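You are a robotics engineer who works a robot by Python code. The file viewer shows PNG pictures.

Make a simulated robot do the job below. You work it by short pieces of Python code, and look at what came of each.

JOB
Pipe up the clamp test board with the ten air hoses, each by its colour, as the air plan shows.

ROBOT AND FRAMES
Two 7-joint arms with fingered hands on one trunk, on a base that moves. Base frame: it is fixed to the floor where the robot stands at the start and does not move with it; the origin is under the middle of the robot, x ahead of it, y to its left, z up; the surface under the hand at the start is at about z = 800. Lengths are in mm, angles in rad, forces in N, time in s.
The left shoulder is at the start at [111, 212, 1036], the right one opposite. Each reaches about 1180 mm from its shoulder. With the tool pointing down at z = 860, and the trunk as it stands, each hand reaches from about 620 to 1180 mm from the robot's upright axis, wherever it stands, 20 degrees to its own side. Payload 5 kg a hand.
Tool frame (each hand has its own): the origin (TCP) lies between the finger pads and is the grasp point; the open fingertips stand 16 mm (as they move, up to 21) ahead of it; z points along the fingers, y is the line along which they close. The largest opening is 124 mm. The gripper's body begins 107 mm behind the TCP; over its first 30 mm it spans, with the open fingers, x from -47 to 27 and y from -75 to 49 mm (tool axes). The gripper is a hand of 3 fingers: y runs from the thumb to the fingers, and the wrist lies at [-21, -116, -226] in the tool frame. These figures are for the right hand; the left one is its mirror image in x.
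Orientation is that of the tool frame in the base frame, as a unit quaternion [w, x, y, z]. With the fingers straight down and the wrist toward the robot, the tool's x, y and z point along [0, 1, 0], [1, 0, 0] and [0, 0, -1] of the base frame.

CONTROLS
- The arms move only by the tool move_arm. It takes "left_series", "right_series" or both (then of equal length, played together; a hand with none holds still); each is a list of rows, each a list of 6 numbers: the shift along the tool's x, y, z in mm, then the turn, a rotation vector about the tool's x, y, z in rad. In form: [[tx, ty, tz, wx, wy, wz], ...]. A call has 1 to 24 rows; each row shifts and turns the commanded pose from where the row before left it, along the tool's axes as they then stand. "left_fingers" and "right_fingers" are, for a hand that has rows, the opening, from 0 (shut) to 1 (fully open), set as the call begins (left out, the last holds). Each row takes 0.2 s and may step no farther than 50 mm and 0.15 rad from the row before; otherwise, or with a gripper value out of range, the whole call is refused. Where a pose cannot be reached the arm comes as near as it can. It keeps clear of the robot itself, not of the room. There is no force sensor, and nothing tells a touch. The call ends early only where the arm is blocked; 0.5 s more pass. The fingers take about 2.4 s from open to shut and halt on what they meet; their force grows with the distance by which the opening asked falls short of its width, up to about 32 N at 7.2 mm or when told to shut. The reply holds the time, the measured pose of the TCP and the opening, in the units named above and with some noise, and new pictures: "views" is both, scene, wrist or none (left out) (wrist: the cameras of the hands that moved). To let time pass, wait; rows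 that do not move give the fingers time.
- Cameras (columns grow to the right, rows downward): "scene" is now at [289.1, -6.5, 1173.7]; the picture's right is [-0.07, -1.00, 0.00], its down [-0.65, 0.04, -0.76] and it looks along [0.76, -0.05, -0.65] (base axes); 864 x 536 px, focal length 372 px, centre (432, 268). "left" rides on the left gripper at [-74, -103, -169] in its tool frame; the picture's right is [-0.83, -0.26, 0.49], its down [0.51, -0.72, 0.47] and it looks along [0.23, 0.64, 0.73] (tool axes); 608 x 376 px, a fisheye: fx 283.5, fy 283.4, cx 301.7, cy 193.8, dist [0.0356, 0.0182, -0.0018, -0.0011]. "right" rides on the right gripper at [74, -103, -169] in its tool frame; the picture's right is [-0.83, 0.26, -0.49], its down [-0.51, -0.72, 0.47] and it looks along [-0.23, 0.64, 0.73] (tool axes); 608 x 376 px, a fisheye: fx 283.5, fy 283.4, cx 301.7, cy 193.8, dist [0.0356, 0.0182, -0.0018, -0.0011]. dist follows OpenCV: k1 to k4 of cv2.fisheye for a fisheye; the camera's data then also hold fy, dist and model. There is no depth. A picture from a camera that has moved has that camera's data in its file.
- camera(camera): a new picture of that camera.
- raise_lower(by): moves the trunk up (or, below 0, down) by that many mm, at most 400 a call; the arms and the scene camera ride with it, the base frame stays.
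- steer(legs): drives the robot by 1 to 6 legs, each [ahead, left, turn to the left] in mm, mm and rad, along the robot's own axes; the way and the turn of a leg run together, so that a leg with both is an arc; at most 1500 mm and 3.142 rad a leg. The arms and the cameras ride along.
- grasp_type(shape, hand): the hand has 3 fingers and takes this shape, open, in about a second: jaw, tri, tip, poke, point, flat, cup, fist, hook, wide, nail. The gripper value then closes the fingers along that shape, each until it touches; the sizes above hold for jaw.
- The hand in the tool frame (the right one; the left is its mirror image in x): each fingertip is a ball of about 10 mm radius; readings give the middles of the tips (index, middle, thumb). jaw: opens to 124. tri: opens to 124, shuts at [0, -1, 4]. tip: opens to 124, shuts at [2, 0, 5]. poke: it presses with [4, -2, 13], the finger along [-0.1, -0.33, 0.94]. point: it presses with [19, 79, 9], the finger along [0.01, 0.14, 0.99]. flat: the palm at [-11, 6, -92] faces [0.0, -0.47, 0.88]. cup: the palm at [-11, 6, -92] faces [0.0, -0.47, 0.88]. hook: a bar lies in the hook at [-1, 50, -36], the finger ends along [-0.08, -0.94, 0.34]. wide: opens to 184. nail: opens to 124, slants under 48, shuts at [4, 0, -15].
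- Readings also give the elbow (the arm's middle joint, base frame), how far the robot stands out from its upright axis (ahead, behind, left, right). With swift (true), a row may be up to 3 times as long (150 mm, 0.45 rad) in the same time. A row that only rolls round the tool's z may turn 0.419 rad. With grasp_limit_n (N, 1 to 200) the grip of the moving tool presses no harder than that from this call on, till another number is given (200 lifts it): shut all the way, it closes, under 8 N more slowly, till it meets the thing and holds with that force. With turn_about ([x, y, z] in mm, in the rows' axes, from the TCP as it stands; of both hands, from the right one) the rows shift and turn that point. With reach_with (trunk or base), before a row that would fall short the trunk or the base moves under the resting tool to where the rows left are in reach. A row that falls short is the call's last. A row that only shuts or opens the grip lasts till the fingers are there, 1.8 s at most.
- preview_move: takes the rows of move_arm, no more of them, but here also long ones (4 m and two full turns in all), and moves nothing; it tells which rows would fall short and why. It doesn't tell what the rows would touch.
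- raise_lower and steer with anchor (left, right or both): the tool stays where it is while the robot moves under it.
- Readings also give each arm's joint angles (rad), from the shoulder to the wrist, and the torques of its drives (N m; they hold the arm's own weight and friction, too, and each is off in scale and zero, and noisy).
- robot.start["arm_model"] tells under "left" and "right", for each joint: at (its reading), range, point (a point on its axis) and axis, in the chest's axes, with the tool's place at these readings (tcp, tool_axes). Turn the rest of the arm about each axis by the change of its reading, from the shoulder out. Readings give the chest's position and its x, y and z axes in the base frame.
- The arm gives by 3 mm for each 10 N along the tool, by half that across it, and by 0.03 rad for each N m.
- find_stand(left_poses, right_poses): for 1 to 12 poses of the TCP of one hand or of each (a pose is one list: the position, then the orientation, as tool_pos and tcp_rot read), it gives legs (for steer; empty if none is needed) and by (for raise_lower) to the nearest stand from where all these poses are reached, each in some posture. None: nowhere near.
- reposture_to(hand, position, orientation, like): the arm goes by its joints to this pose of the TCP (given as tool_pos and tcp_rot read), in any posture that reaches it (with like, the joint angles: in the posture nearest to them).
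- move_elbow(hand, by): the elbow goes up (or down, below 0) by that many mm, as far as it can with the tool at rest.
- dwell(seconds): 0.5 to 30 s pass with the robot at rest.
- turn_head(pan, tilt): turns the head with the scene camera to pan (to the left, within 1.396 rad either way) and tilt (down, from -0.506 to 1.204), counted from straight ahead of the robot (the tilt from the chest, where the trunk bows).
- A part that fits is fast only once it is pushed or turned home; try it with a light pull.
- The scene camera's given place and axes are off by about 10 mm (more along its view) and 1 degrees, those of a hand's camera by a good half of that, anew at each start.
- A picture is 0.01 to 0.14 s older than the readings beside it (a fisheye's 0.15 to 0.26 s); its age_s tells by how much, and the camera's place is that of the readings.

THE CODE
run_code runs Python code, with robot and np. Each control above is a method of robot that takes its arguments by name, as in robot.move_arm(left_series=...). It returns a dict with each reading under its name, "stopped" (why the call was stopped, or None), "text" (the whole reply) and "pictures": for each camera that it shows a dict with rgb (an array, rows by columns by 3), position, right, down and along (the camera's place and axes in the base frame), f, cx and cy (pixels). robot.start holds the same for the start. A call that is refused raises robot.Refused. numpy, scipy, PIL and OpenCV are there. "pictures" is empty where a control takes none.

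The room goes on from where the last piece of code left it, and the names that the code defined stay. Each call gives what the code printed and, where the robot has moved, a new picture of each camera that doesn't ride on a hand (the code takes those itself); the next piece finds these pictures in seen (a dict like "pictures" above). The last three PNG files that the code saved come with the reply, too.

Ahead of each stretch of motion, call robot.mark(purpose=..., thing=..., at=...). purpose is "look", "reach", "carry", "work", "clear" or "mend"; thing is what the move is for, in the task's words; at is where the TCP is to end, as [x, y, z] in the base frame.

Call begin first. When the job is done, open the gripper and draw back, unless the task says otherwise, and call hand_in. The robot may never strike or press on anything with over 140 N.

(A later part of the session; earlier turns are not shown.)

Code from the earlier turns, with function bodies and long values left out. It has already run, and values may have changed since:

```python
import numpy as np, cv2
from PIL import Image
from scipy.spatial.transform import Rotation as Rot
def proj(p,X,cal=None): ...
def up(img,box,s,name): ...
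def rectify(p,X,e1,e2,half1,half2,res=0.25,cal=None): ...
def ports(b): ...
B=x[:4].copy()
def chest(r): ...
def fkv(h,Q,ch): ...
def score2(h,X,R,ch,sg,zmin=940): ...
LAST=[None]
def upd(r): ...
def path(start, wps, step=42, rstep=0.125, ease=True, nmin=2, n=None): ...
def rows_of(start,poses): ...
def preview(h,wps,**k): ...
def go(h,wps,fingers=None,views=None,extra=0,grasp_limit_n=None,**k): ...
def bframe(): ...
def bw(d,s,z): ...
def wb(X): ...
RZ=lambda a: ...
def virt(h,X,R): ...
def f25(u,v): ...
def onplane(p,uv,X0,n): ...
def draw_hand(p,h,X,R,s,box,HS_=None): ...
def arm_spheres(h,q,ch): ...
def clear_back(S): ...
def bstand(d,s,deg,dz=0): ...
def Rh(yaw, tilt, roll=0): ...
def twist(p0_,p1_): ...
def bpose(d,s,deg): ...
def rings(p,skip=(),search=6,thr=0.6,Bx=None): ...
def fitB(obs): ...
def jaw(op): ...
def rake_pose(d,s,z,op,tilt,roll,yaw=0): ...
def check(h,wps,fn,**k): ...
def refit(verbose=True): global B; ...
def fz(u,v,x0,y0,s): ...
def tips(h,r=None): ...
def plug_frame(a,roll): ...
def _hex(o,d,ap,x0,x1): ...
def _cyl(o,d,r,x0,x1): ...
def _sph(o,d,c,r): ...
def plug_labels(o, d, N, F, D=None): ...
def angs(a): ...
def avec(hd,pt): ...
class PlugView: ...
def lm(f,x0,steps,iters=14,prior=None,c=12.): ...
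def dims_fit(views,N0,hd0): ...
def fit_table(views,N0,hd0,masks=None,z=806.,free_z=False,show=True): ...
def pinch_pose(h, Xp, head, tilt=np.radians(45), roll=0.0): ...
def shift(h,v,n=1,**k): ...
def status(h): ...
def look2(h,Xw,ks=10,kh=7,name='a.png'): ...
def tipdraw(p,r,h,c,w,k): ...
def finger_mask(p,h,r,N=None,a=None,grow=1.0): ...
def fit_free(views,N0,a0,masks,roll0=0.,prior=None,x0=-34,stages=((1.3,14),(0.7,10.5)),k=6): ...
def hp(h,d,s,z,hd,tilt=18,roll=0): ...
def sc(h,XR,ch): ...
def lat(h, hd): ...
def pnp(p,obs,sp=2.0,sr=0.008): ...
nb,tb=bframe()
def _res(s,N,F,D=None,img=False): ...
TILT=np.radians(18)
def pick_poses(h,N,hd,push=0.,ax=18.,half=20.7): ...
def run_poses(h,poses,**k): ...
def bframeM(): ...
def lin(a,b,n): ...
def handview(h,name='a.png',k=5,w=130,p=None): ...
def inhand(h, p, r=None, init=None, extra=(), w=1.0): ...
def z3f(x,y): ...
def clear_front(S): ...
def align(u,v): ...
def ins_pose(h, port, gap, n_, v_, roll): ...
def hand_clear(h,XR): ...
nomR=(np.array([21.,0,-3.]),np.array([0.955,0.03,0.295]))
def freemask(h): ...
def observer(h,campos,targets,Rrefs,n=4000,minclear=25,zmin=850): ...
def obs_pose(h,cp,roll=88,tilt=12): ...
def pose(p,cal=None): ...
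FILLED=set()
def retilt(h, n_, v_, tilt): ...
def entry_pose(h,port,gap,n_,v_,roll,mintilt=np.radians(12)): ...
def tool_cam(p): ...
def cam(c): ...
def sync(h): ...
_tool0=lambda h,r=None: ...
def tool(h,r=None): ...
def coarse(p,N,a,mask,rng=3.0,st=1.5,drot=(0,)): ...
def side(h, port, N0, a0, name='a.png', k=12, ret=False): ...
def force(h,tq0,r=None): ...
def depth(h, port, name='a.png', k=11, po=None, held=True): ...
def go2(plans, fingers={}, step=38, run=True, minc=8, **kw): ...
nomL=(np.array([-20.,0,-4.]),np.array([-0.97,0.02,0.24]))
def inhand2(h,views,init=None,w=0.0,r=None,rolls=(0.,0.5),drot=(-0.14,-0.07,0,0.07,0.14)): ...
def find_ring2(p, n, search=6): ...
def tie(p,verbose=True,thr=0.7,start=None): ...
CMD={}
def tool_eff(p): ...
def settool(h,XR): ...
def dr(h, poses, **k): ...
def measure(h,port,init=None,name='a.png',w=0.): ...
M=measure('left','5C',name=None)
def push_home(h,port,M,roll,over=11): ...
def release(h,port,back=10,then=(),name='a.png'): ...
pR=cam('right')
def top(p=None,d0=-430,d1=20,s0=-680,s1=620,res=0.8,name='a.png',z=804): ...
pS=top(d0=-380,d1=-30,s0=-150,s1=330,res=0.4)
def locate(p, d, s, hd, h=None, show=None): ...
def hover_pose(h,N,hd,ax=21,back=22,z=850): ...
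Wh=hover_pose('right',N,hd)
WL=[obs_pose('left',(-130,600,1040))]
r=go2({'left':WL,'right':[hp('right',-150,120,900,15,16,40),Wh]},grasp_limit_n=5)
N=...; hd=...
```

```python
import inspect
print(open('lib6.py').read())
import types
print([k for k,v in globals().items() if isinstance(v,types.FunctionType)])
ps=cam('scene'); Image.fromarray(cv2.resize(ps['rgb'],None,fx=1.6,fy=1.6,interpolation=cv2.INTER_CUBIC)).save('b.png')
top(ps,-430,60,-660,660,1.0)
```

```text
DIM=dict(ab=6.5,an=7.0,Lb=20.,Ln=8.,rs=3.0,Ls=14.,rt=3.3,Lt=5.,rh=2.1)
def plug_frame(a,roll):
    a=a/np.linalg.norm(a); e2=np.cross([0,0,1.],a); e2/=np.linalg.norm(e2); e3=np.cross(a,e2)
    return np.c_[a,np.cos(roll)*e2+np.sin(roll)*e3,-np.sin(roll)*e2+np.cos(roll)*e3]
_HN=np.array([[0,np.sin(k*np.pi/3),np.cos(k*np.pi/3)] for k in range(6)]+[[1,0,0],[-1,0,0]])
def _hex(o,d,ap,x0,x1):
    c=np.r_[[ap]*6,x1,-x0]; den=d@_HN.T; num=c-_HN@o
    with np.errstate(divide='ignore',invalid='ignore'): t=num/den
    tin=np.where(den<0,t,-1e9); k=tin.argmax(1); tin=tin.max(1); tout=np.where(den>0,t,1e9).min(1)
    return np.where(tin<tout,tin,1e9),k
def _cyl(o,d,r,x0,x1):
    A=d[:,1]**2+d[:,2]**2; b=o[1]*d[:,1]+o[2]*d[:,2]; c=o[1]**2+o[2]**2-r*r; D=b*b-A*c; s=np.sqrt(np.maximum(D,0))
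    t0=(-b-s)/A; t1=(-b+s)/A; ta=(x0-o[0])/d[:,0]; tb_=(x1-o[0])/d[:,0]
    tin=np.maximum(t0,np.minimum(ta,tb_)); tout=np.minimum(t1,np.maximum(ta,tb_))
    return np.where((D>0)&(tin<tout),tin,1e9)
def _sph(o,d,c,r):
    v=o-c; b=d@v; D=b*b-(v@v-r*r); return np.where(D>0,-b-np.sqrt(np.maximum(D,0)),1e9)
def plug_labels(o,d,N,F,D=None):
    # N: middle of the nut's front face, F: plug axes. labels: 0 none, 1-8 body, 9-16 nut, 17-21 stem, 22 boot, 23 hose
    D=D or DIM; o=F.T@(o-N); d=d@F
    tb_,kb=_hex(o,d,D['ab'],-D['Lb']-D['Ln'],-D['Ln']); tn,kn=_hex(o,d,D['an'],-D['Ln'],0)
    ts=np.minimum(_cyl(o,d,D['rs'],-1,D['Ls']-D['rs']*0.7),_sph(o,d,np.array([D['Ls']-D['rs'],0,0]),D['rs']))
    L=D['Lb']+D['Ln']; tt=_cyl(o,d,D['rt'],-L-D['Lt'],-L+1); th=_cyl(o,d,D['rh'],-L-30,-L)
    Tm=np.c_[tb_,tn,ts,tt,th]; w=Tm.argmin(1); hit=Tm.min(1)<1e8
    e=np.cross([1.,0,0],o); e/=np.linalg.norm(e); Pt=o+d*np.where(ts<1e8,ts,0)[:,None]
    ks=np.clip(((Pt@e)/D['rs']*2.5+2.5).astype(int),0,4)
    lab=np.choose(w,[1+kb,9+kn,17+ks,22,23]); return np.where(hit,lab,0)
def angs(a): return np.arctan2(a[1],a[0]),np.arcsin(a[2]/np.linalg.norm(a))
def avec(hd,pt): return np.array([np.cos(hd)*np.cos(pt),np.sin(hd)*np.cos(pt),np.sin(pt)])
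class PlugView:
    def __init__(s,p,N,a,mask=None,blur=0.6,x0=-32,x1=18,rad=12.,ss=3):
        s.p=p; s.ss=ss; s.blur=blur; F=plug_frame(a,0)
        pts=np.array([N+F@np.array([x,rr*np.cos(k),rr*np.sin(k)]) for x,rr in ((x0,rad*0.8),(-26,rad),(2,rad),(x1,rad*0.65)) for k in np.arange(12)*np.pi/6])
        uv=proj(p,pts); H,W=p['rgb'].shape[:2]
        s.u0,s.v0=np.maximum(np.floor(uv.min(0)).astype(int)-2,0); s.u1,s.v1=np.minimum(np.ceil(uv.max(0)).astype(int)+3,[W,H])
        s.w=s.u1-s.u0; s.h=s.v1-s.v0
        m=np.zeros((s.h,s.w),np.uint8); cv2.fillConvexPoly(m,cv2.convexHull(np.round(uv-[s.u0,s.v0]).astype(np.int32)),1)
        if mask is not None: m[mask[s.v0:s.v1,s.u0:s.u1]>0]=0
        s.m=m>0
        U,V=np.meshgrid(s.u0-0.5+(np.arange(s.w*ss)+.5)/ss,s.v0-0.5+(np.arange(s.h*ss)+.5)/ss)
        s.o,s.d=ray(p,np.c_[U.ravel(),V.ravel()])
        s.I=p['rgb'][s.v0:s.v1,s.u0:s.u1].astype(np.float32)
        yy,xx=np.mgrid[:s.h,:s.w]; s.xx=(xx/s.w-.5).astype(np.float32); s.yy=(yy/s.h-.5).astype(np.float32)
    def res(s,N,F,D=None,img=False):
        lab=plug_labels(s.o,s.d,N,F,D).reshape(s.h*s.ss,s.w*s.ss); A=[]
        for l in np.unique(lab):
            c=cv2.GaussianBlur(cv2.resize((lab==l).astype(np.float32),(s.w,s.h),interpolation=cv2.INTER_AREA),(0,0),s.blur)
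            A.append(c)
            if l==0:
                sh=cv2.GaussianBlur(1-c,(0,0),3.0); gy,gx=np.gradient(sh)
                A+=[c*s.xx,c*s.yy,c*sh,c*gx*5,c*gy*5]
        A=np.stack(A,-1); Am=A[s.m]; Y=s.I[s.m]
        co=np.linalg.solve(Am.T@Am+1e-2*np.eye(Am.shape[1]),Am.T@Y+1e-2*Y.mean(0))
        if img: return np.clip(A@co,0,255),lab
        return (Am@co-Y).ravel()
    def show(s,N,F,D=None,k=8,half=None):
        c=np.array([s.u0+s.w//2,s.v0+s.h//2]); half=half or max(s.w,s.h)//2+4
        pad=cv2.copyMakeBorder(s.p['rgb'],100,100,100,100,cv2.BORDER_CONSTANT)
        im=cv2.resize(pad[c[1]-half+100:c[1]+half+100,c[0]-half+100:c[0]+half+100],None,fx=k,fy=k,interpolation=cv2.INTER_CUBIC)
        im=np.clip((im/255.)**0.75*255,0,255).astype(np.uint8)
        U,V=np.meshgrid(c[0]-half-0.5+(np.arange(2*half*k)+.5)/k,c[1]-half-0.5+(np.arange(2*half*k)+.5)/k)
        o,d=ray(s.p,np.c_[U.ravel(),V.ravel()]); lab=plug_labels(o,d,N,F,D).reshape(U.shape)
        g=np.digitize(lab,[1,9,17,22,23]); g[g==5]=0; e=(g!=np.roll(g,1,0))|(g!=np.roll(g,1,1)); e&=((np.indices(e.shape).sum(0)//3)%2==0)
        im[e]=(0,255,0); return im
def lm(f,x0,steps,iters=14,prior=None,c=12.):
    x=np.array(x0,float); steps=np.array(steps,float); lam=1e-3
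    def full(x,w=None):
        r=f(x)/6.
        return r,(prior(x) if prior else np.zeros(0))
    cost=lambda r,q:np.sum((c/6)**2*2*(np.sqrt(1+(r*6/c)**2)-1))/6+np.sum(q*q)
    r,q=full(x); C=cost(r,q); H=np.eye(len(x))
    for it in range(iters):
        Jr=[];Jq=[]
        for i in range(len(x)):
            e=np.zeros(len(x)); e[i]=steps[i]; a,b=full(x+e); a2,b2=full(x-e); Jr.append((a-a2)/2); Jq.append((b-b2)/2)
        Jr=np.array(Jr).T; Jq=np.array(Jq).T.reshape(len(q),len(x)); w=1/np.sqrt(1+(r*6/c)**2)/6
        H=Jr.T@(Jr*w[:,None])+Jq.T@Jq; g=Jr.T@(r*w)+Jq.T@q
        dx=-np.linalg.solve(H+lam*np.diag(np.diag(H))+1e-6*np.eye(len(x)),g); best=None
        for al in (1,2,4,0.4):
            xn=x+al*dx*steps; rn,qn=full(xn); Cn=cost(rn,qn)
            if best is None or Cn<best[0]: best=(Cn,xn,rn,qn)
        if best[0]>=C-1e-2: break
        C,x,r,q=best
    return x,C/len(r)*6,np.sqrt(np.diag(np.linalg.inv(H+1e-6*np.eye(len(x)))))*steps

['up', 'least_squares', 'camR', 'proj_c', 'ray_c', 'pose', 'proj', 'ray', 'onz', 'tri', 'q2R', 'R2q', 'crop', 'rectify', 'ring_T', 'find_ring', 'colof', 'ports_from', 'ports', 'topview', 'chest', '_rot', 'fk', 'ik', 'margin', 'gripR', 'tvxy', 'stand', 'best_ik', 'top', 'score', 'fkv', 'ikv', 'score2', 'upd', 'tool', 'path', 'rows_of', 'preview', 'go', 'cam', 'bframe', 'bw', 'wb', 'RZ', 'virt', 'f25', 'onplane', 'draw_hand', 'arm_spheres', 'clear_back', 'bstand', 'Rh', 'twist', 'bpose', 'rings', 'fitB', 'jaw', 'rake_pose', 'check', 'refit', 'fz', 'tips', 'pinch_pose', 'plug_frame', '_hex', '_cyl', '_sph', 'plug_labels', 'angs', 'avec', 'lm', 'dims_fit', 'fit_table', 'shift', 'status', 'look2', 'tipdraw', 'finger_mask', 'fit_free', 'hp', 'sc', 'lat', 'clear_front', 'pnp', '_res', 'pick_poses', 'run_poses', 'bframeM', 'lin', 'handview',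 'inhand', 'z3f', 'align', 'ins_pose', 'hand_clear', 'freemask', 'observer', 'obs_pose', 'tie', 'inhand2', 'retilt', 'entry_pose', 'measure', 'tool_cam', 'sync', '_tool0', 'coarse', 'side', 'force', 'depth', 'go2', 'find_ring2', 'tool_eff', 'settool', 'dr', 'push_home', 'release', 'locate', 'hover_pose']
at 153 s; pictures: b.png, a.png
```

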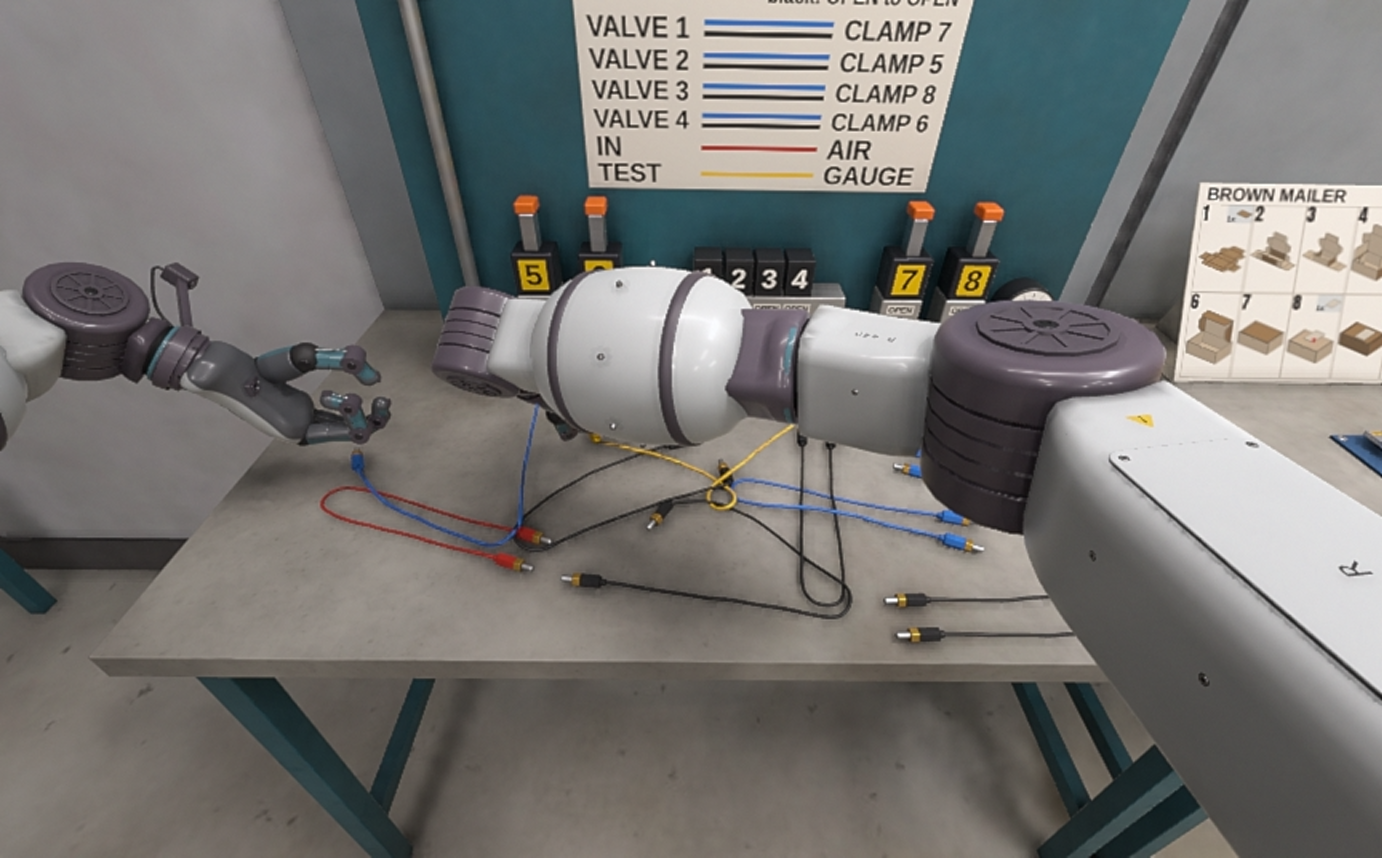

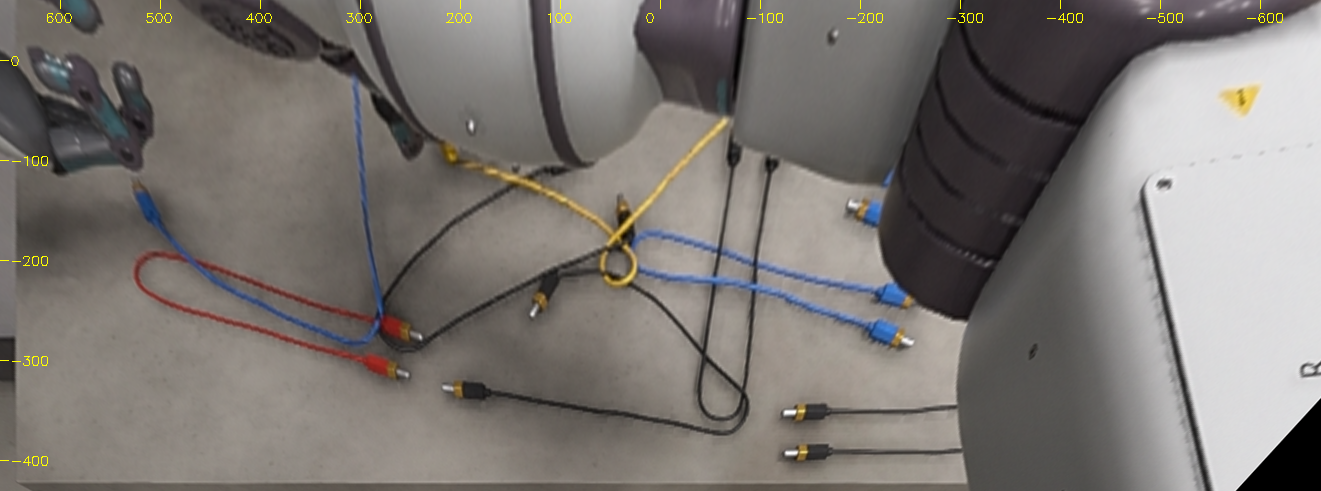

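```python
top(ps,-330,-60,-150,250,0.33,name='b.png')
print(wb(N),np.degrees(hd-B[3]))
for roll in (20,30,40,45):
    XR=ins_pose('right','GAUGE',-14,np.array([21,0,-3.]),np.array([0.955,0.03,0.295]),roll)
    print(roll,hand_clear('right',XR),round(sc('right',XR,chest(LAST[0])),2))
print(nomR,nomL)
for cp in [(-120,100,1035),(-120,40,1035),(-120,0,1035)]:
    print(cp,round(sc('left',obs_pose('left',cp),chest(LAST[0])),2))
pr=cam('right'); Image.fromarray(cv2.resize(pr['rgb'],None,fx=1.6,fy=1.6,interpolation=cv2.INTER_CUBIC)).save('a.png')
status('right'); print(wb(CMD['right'][0]))
```

```text
[-72.51 221.35 806.  ] 27.948858508924808
20 [29.  4. 65.] 0.56
30 [29.  4. 58.] 0.76
40 [29.  4. 52.] 0.72
45 [29.  4. 48.] 0.72
(array([21.,  0., -3.]), array([0.95, 0.03, 0.29])) (array([-20.,   0.,  -4.]), array([-0.97,  0.02,  0.24]))
(-120, 100, 1035) 0.37
(-120, 40, 1035) 0.49
(-120, 0, 1035) 0.5
right tcp [-109.8  199.6  834.8] open 20.7 tips [4.9, 19.4, -14.1] [1.6, -20.9, -17.2] z [850.2 851.1] tq [49.55, -2.53, 13.57, 0.92, -1.34, -0.47, 0.08]
[-109.43  200.11  833.73]
at 153 s; pictures: b.png, a.png
```

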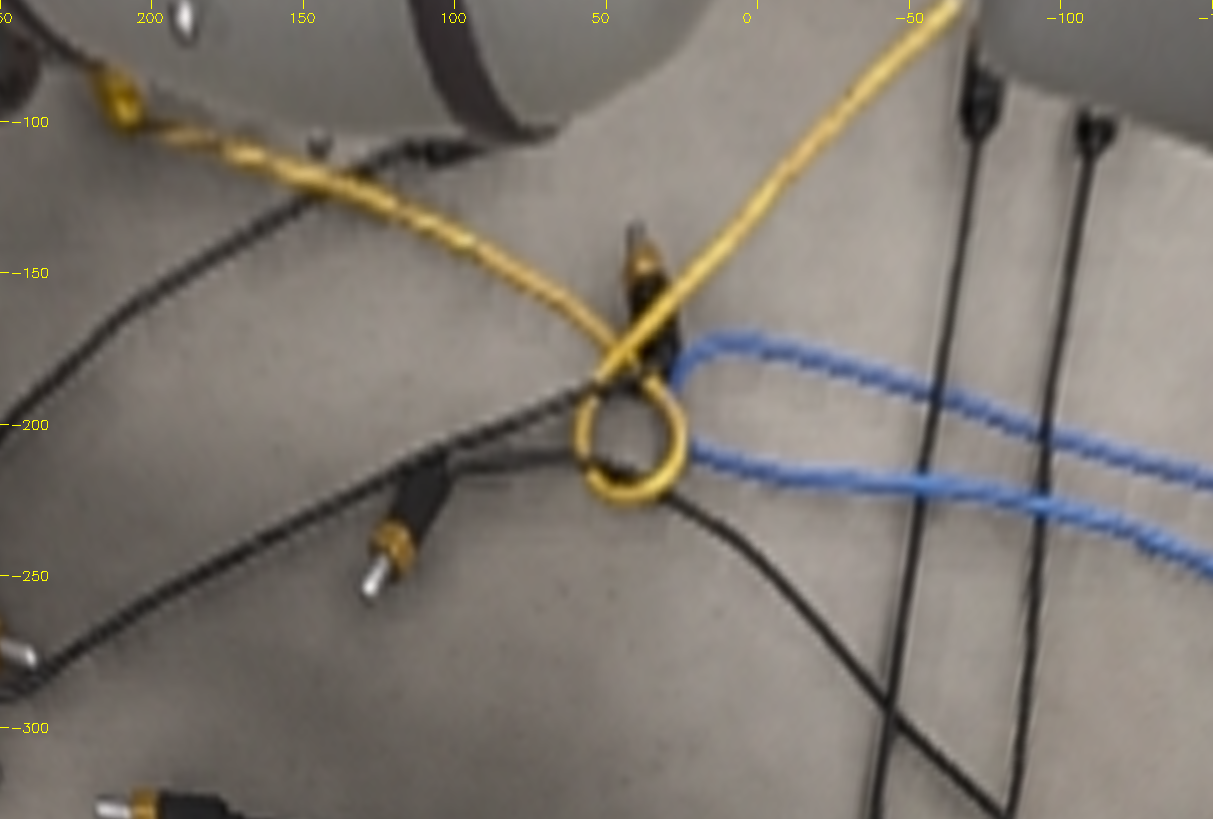

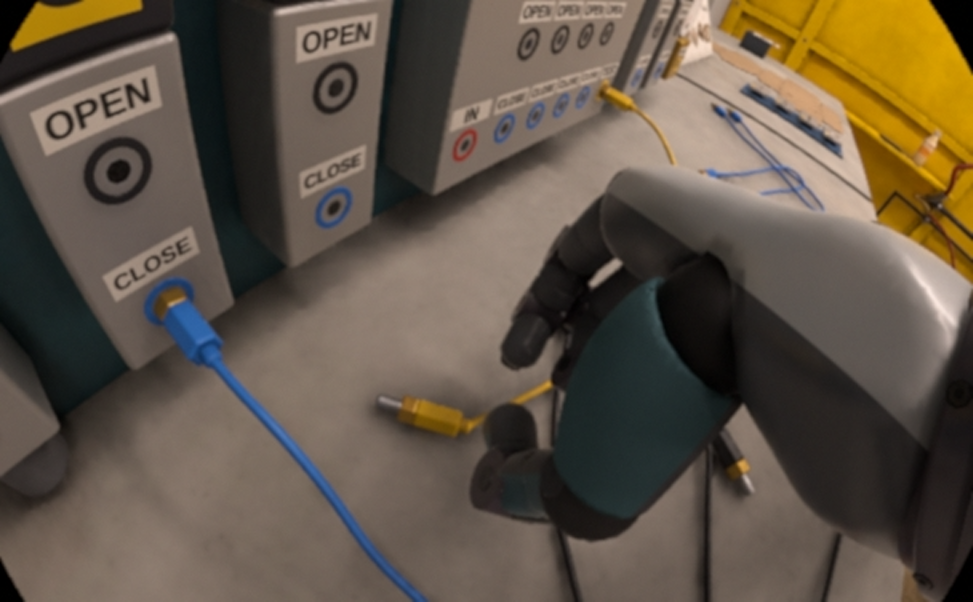

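```python
src='''
def pick(h,N,hd,thing,push=0.,ax=21.,lift=True):
    P=pick_poses(h,N,hd,push=push,ax=ax)
    robot.mark(purpose="reach", thing=thing, at=P[-1][0].tolist())
    k=max(2,int(np.ceil(np.linalg.norm(P[0][0]-CMD[h][0])/20)))
    r=dr(h,lin(CMD[h],P[0],k)+P[1:]); 
    r=dr(h,[CMD[h]],**{h+'_fingers':0.0},grasp_limit_n=5); o=r[h+'_opening']; print('shut: open',o,'tips',r[h+'_fingertips'][0],r[h+'_fingertips'][2])
    if lift:
        X,R=CMD[h]; robot.mark(purpose="carry", thing=thing, at=(X+[0,0,32]).tolist())
        r=dr(h,lin((X,R),(X+np.array([0,0,32.]),R),4)); print('lifted: open',r[h+'_opening'])
    return r
'''
open('lib22.py','w').write(src); exec(src)
r=pick('right',N,hd,"yellow hose, second plug")
p,im=handview('right')
```

```text
shut: open 6.6 tips [6.4, 12.4, -13.9] [3.1, -16.9, -18.0]
lifted: open 4.9
at 157 s; pictures: scene, a.png
```

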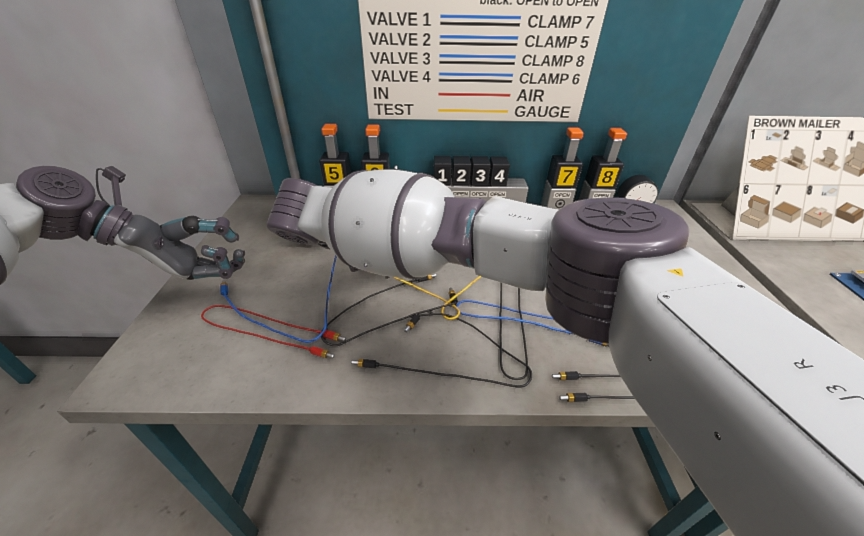

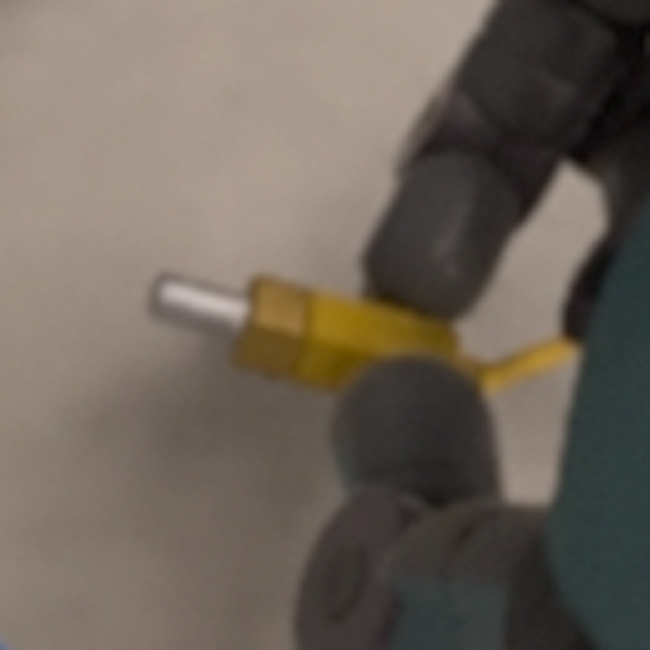

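```python
h='right'; port='GAUGE'; roll=30
XR=ins_pose(h,port,25,*nomR,roll)
robot.mark(purpose="carry", thing="yellow hose, second plug to GAUGE", at=XR[0].tolist())
r=go2({'right':[hp(h,-135,150,885,18,18,8),hp(h,-160,-100,905,5,18,20),hp(h,-115,-335,888,0,18,28),XR],'left':[obs_pose('left',(-125,450,1040)),obs_pose('left',(-120,60,1035))]},grasp_limit_n=15)
if r: 
    M=measure(h,port); M['thing']='yellow hose, second plug'
```

```text
left rows 19 clear board/parts/bench [146. 100.  60.]
right rows 19 clear board/parts/bench [68. 43. 45.]
between arms 98
right err [-0.7 -0.1 -1.2] q [ 1.87  0.87 -1.3   1.17  1.19 -1.38  2.  ] open 3.7
left err [-3.2  1.  -1.8] q [ 1.96  0.44 -1.61  1.5   1.81 -0.61  2.64] open 19.3
in hand: nut [23.8 -0.5 -6. ] axis [0.99 0.03 0.17] seat [ 4.5 -1.  -9.3] roll 11 cost 1.81 | yaw -3.6 pitch 6.5 | one-view tip off [-0.1  0.4 -2.1]
  rings 1 8 tip from GAUGE [-23.9  -2.3   3.8]
at 161 s; pictures: scene, a.png
```

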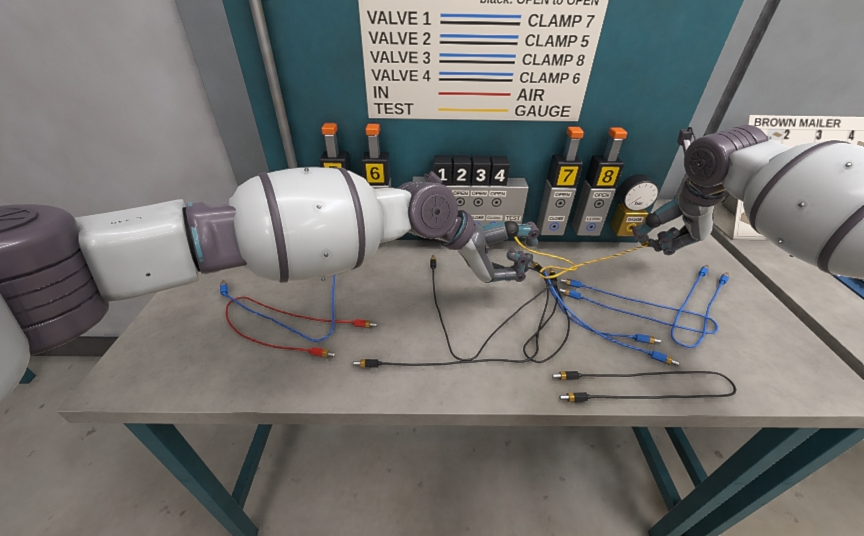

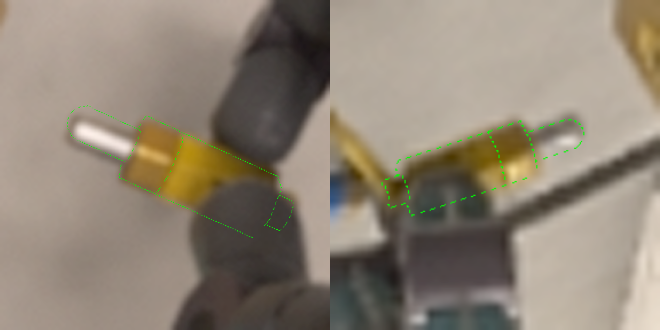

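```python
ps=cam('scene'); up(ps['rgb'],(470,200,720,390),5,'b.png')
pl=M['views'][1]; pr=M['views'][0]
Image.fromarray(np.vstack([cv2.resize(pl['rgb'],None,fx=1.8,fy=1.8,interpolation=cv2.INTER_CUBIC),cv2.resize(pr['rgb'],None,fx=1.8,fy=1.8,interpolation=cv2.INTER_CUBIC)])).save('a.png')
```

```text
at 161 s; pictures: b.png, a.png
```

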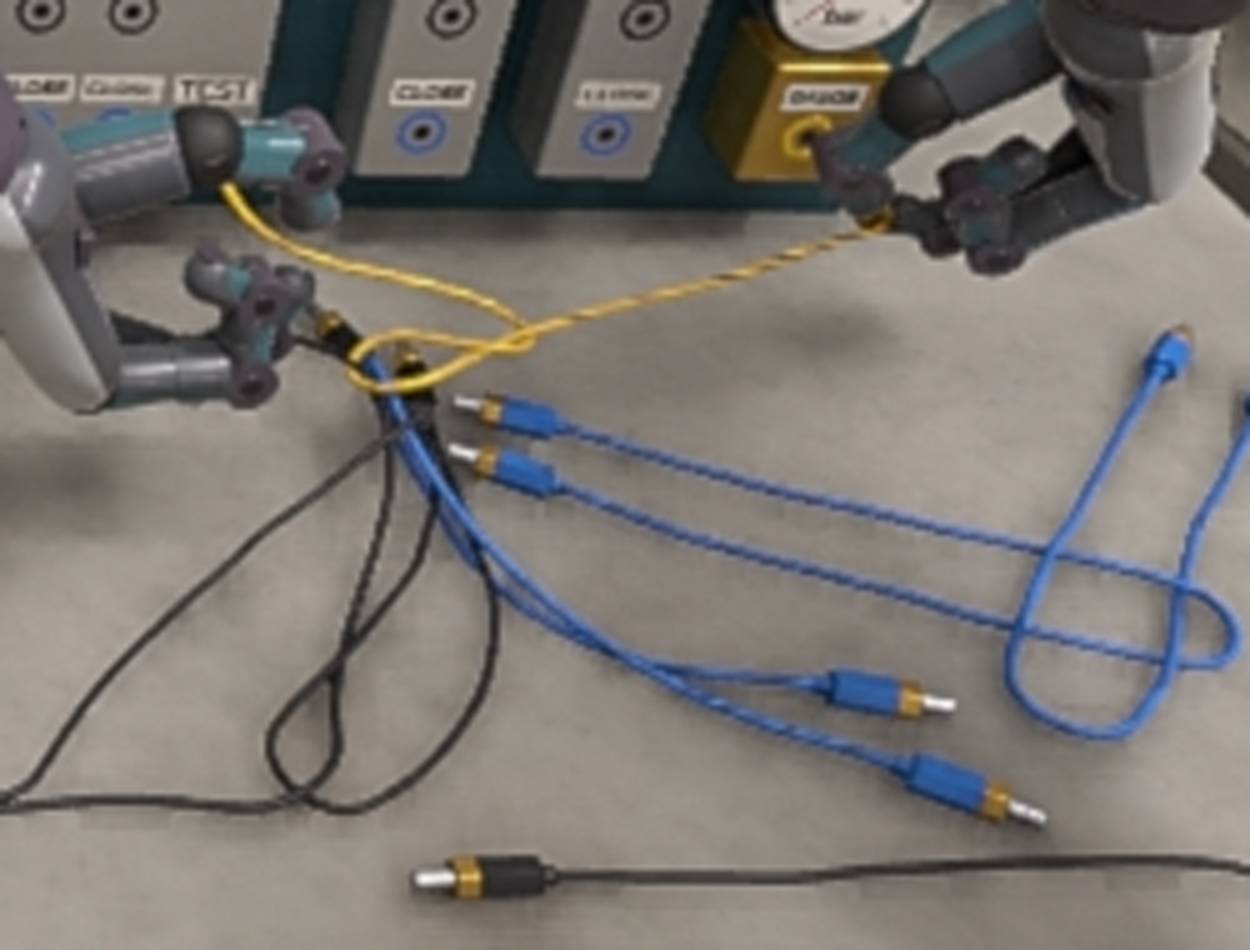

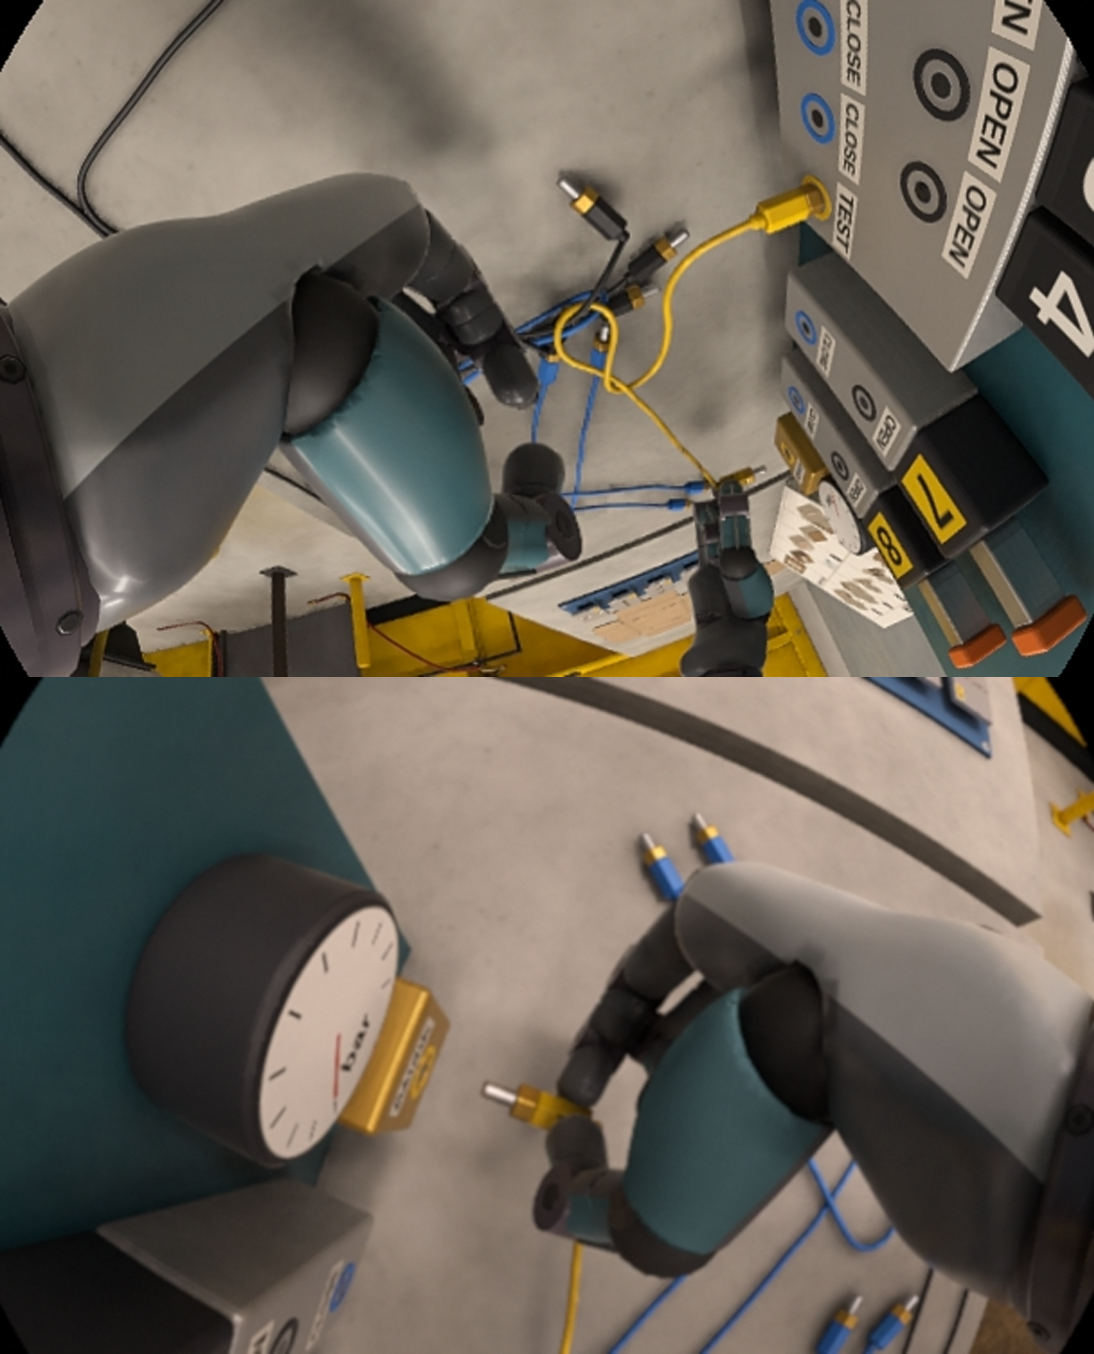

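```python
def ringview(p,port,k=14,w=44):
    P_=ports(B)[port]; c=proj(p,P_)[0]; u0,v0=np.round(c).astype(int)-w//2
    pad=cv2.copyMakeBorder(p['rgb'],60,60,60,60,cv2.BORDER_CONSTANT)
    im=cv2.resize(pad[v0+60:v0+60+w,u0+60:u0+60+w],None,fx=k,fy=k,interpolation=cv2.INTER_CUBIC).copy()
    for rad in (3.9,11):
        for a in np.arange(24)*np.pi/12:
            uv=proj(p,P_+rad*(np.cos(a)*tb+np.sin(a)*np.array([0,0,1.])))[0]; q=((uv-[u0,v0]+.5)*k).astype(int); cv2.circle(im,(int(q[0]),int(q[1])),2,(0,255,0),-1)
    return im
for n_ in ('GAUGE','8C'):
    print(n_,proj(pr,ports(B)[n_]),find_ring2(pr,n_,7))
Image.fromarray(np.hstack([ringview(pr,'GAUGE'),ringview(pr,'8C')])).save('a.png')
Image.fromarray(np.hstack([ringview(pl,'GAUGE'),ringview(ps,'GAUGE')])).save('b.png')
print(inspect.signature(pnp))
```

```text
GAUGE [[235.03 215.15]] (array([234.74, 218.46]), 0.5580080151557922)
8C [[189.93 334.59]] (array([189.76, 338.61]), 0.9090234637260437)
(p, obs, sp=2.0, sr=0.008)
at 161 s; pictures: a.png, b.png
```

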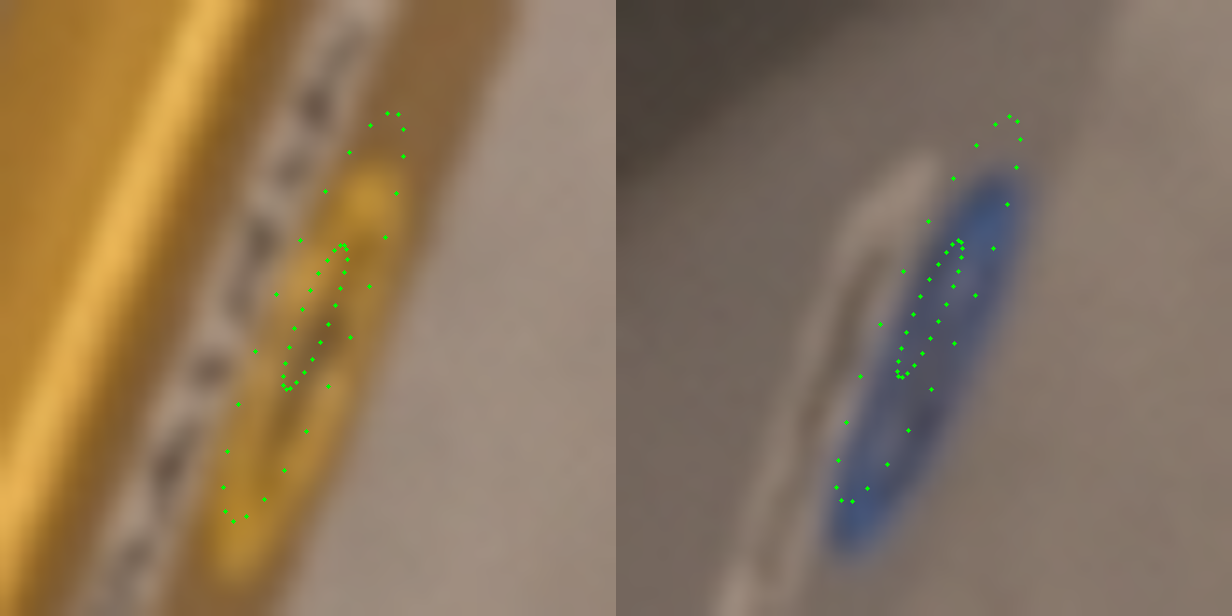

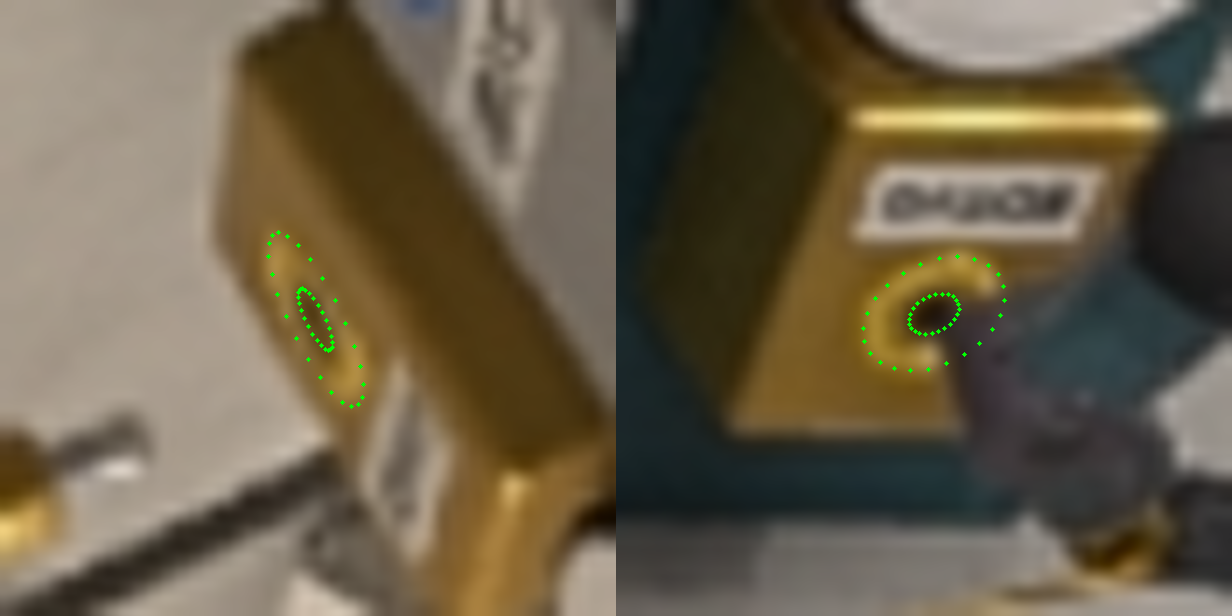

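```python
src='''
def measure(h,port,init=None,name='a.png',w=0.,thr=0.7):
    o='left' if h=='right' else 'right'; pw=cam(h); po=cam(o); oo=tie(po,verbose=False); ow=tie(pw,verbose=False,thr=thr)
    CMD[h]=tool_eff(pw); settool(h,CMD[h])
    n,v,ims=inhand2(h,[pw,po],init=init,w=w); X,R=tool(h); e=bframeM()@(X+R@(n+14*v)-ports(B)[port])
    print('  rings',[t[1] for t in ow],len(oo),'tip from',port,e.round(1))
    if name: Image.fromarray(np.hstack(ims+[cv2.resize(ringview(pw,port),(330,330))])).save(name)
    return dict(n=n,v=v,e=e,ims=ims,views=[pw,po],nr=len(ow),tq=list(LAST[0][h+'_joint torques']))
def enter(h,port,M,roll,thing):
    M['thing']=thing
    E=[entry_pose(h,port,g,M['n'],M['v'],roll) for g in (12,5,-5)]
    robot.mark(purpose="carry", thing=thing+" into "+port, at=E[2][0].tolist())
    pre=[E[0]]
    k=int(np.ceil(Rot.from_matrix(CMD[h][1].T@E[0][1]).magnitude()/0.09))
    if k>1: pre=lin(CMD[h],E[0],k)
    dr(h,pre+[E[1]]+lin(E[1],E[2],3)); F=force(h,M['tq']); print('entered: F',F.round(1)); d,im=depth(h,port); return F,d
'''
open('lib23.py','w').write(src); exec(src)
M=measure(h,port,thr=0.5)
```

```text
in hand: nut [23.8 -0.4 -6.2] axis [0.98 0.06 0.17] seat [ 4.5 -1.6 -9.6] roll 14 cost 1.68 | yaw -5.2 pitch 5.3 | one-view tip off [ 0.1  0.1 -0.4]
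  rings ['8C', 'GAUGE'] 8 tip from GAUGE [-23.1  -5.2   2.9]
at 161 s; pictures: a.png
```

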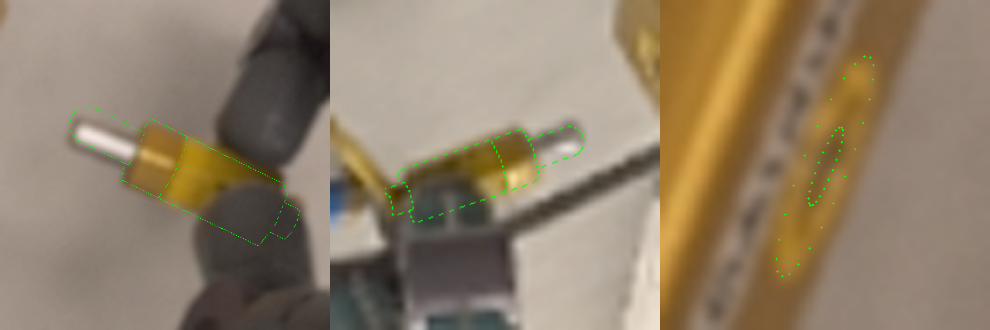

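```python
F,d=enter(h,port,M,roll,'yellow hose, second plug')
```

```text
entered: F [5.5 0.5 0.6]
  depth: nut 13.5 mm before the face, pitch 0, cost 2.04
at 163 s; pictures: scene, a.png
```

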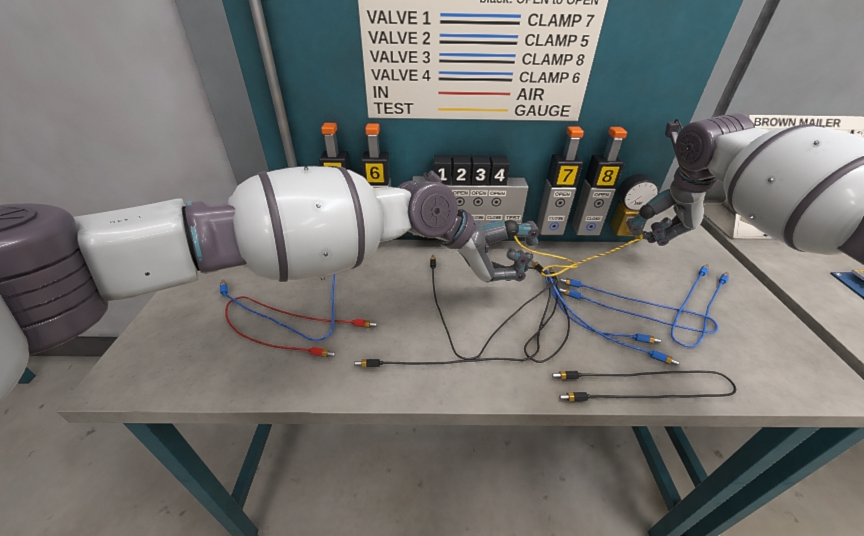

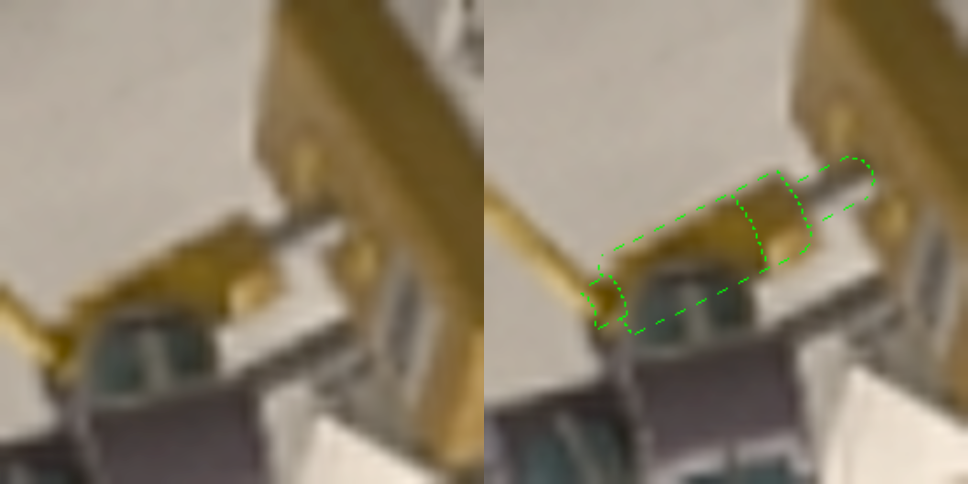

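```python
cmd_keep=CMD[h]; tq0=M['tq']
M2=measure(h,port,init=(M['n'],M['v']),thr=0.45,name='b.png')
print('cmd vs eff',(bframeM()@(CMD[h][0]-cmd_keep[0])).round(1))
pw=M2['views'][0]
im=ringview(pw,port,k=12,w=70); Image.fromarray(im).save('a.png')
```

```text
in hand: nut [18.6  0.5 -2.3] axis [ 0.97 -0.04  0.22] seat [ 4.5  1.2 -5.4] roll -5 cost 5.78 | yaw 5.2 pitch 2.5 | one-view tip off [-0.1  0.6 -3. ]
  rings [] 7 tip from GAUGE [-3.1  3.8 -1.7]
cmd vs eff [-3.7  1.   3. ]
at 163 s; pictures: b.png, a.png
```

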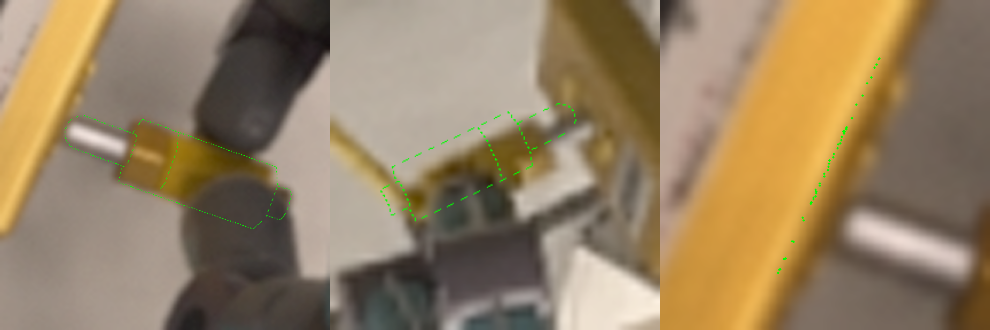

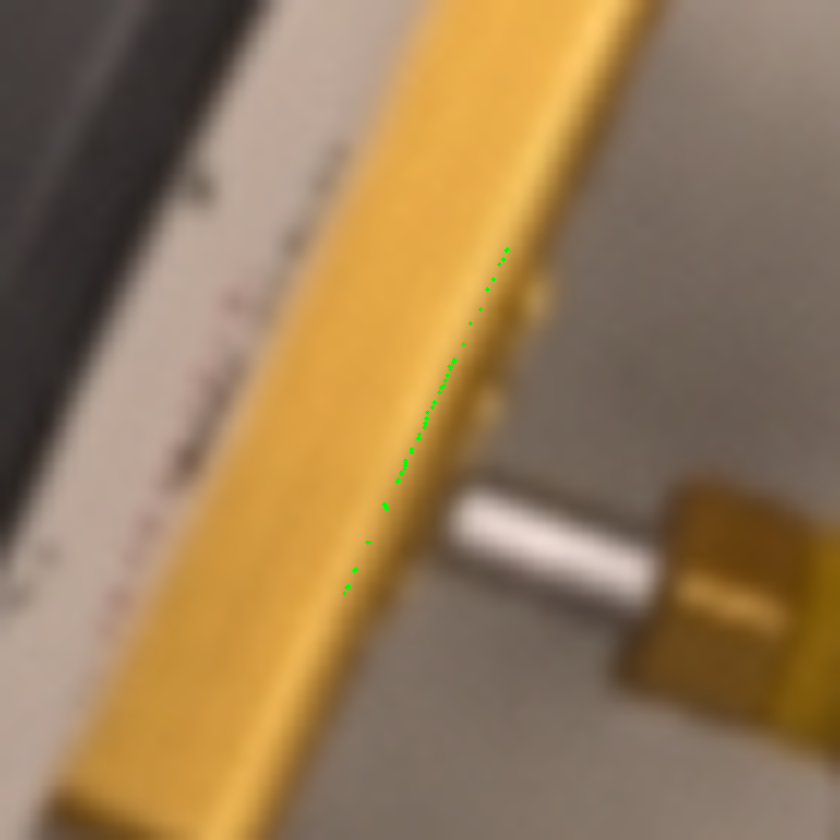

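```python
CMD[h]=cmd_keep; X,R=CMD[h]
robot.mark(purpose="mend", thing="yellow hose, second plug into GAUGE", at=(X-12*nb-4*tb).tolist())
dr(h,[(X-7*nb,R),(X-12*nb-4*tb,R)])
pw=cam(h); po=cam('left'); tie(po)
Image.fromarray(np.hstack([ringview(pw,port,k=9,w=70),ringview(po,port,k=14,w=45)])).save('a.png')
print(proj(pw,ports(B)[port]),proj(po,ports(B)[port]),force(h,tq0))
```

```text
left rings ['3O', '4O', '4C', '7O', '7C', '8O', '8C', 'GAUGE'] rms 0.12 cal [-2.3  8.3  5.8] [0.18 0.14 0.39]
[[254.79 219.92]] [[436.65 251.38]] [-1.27  0.92  1.33]
at 164 s; pictures: scene, a.png
```

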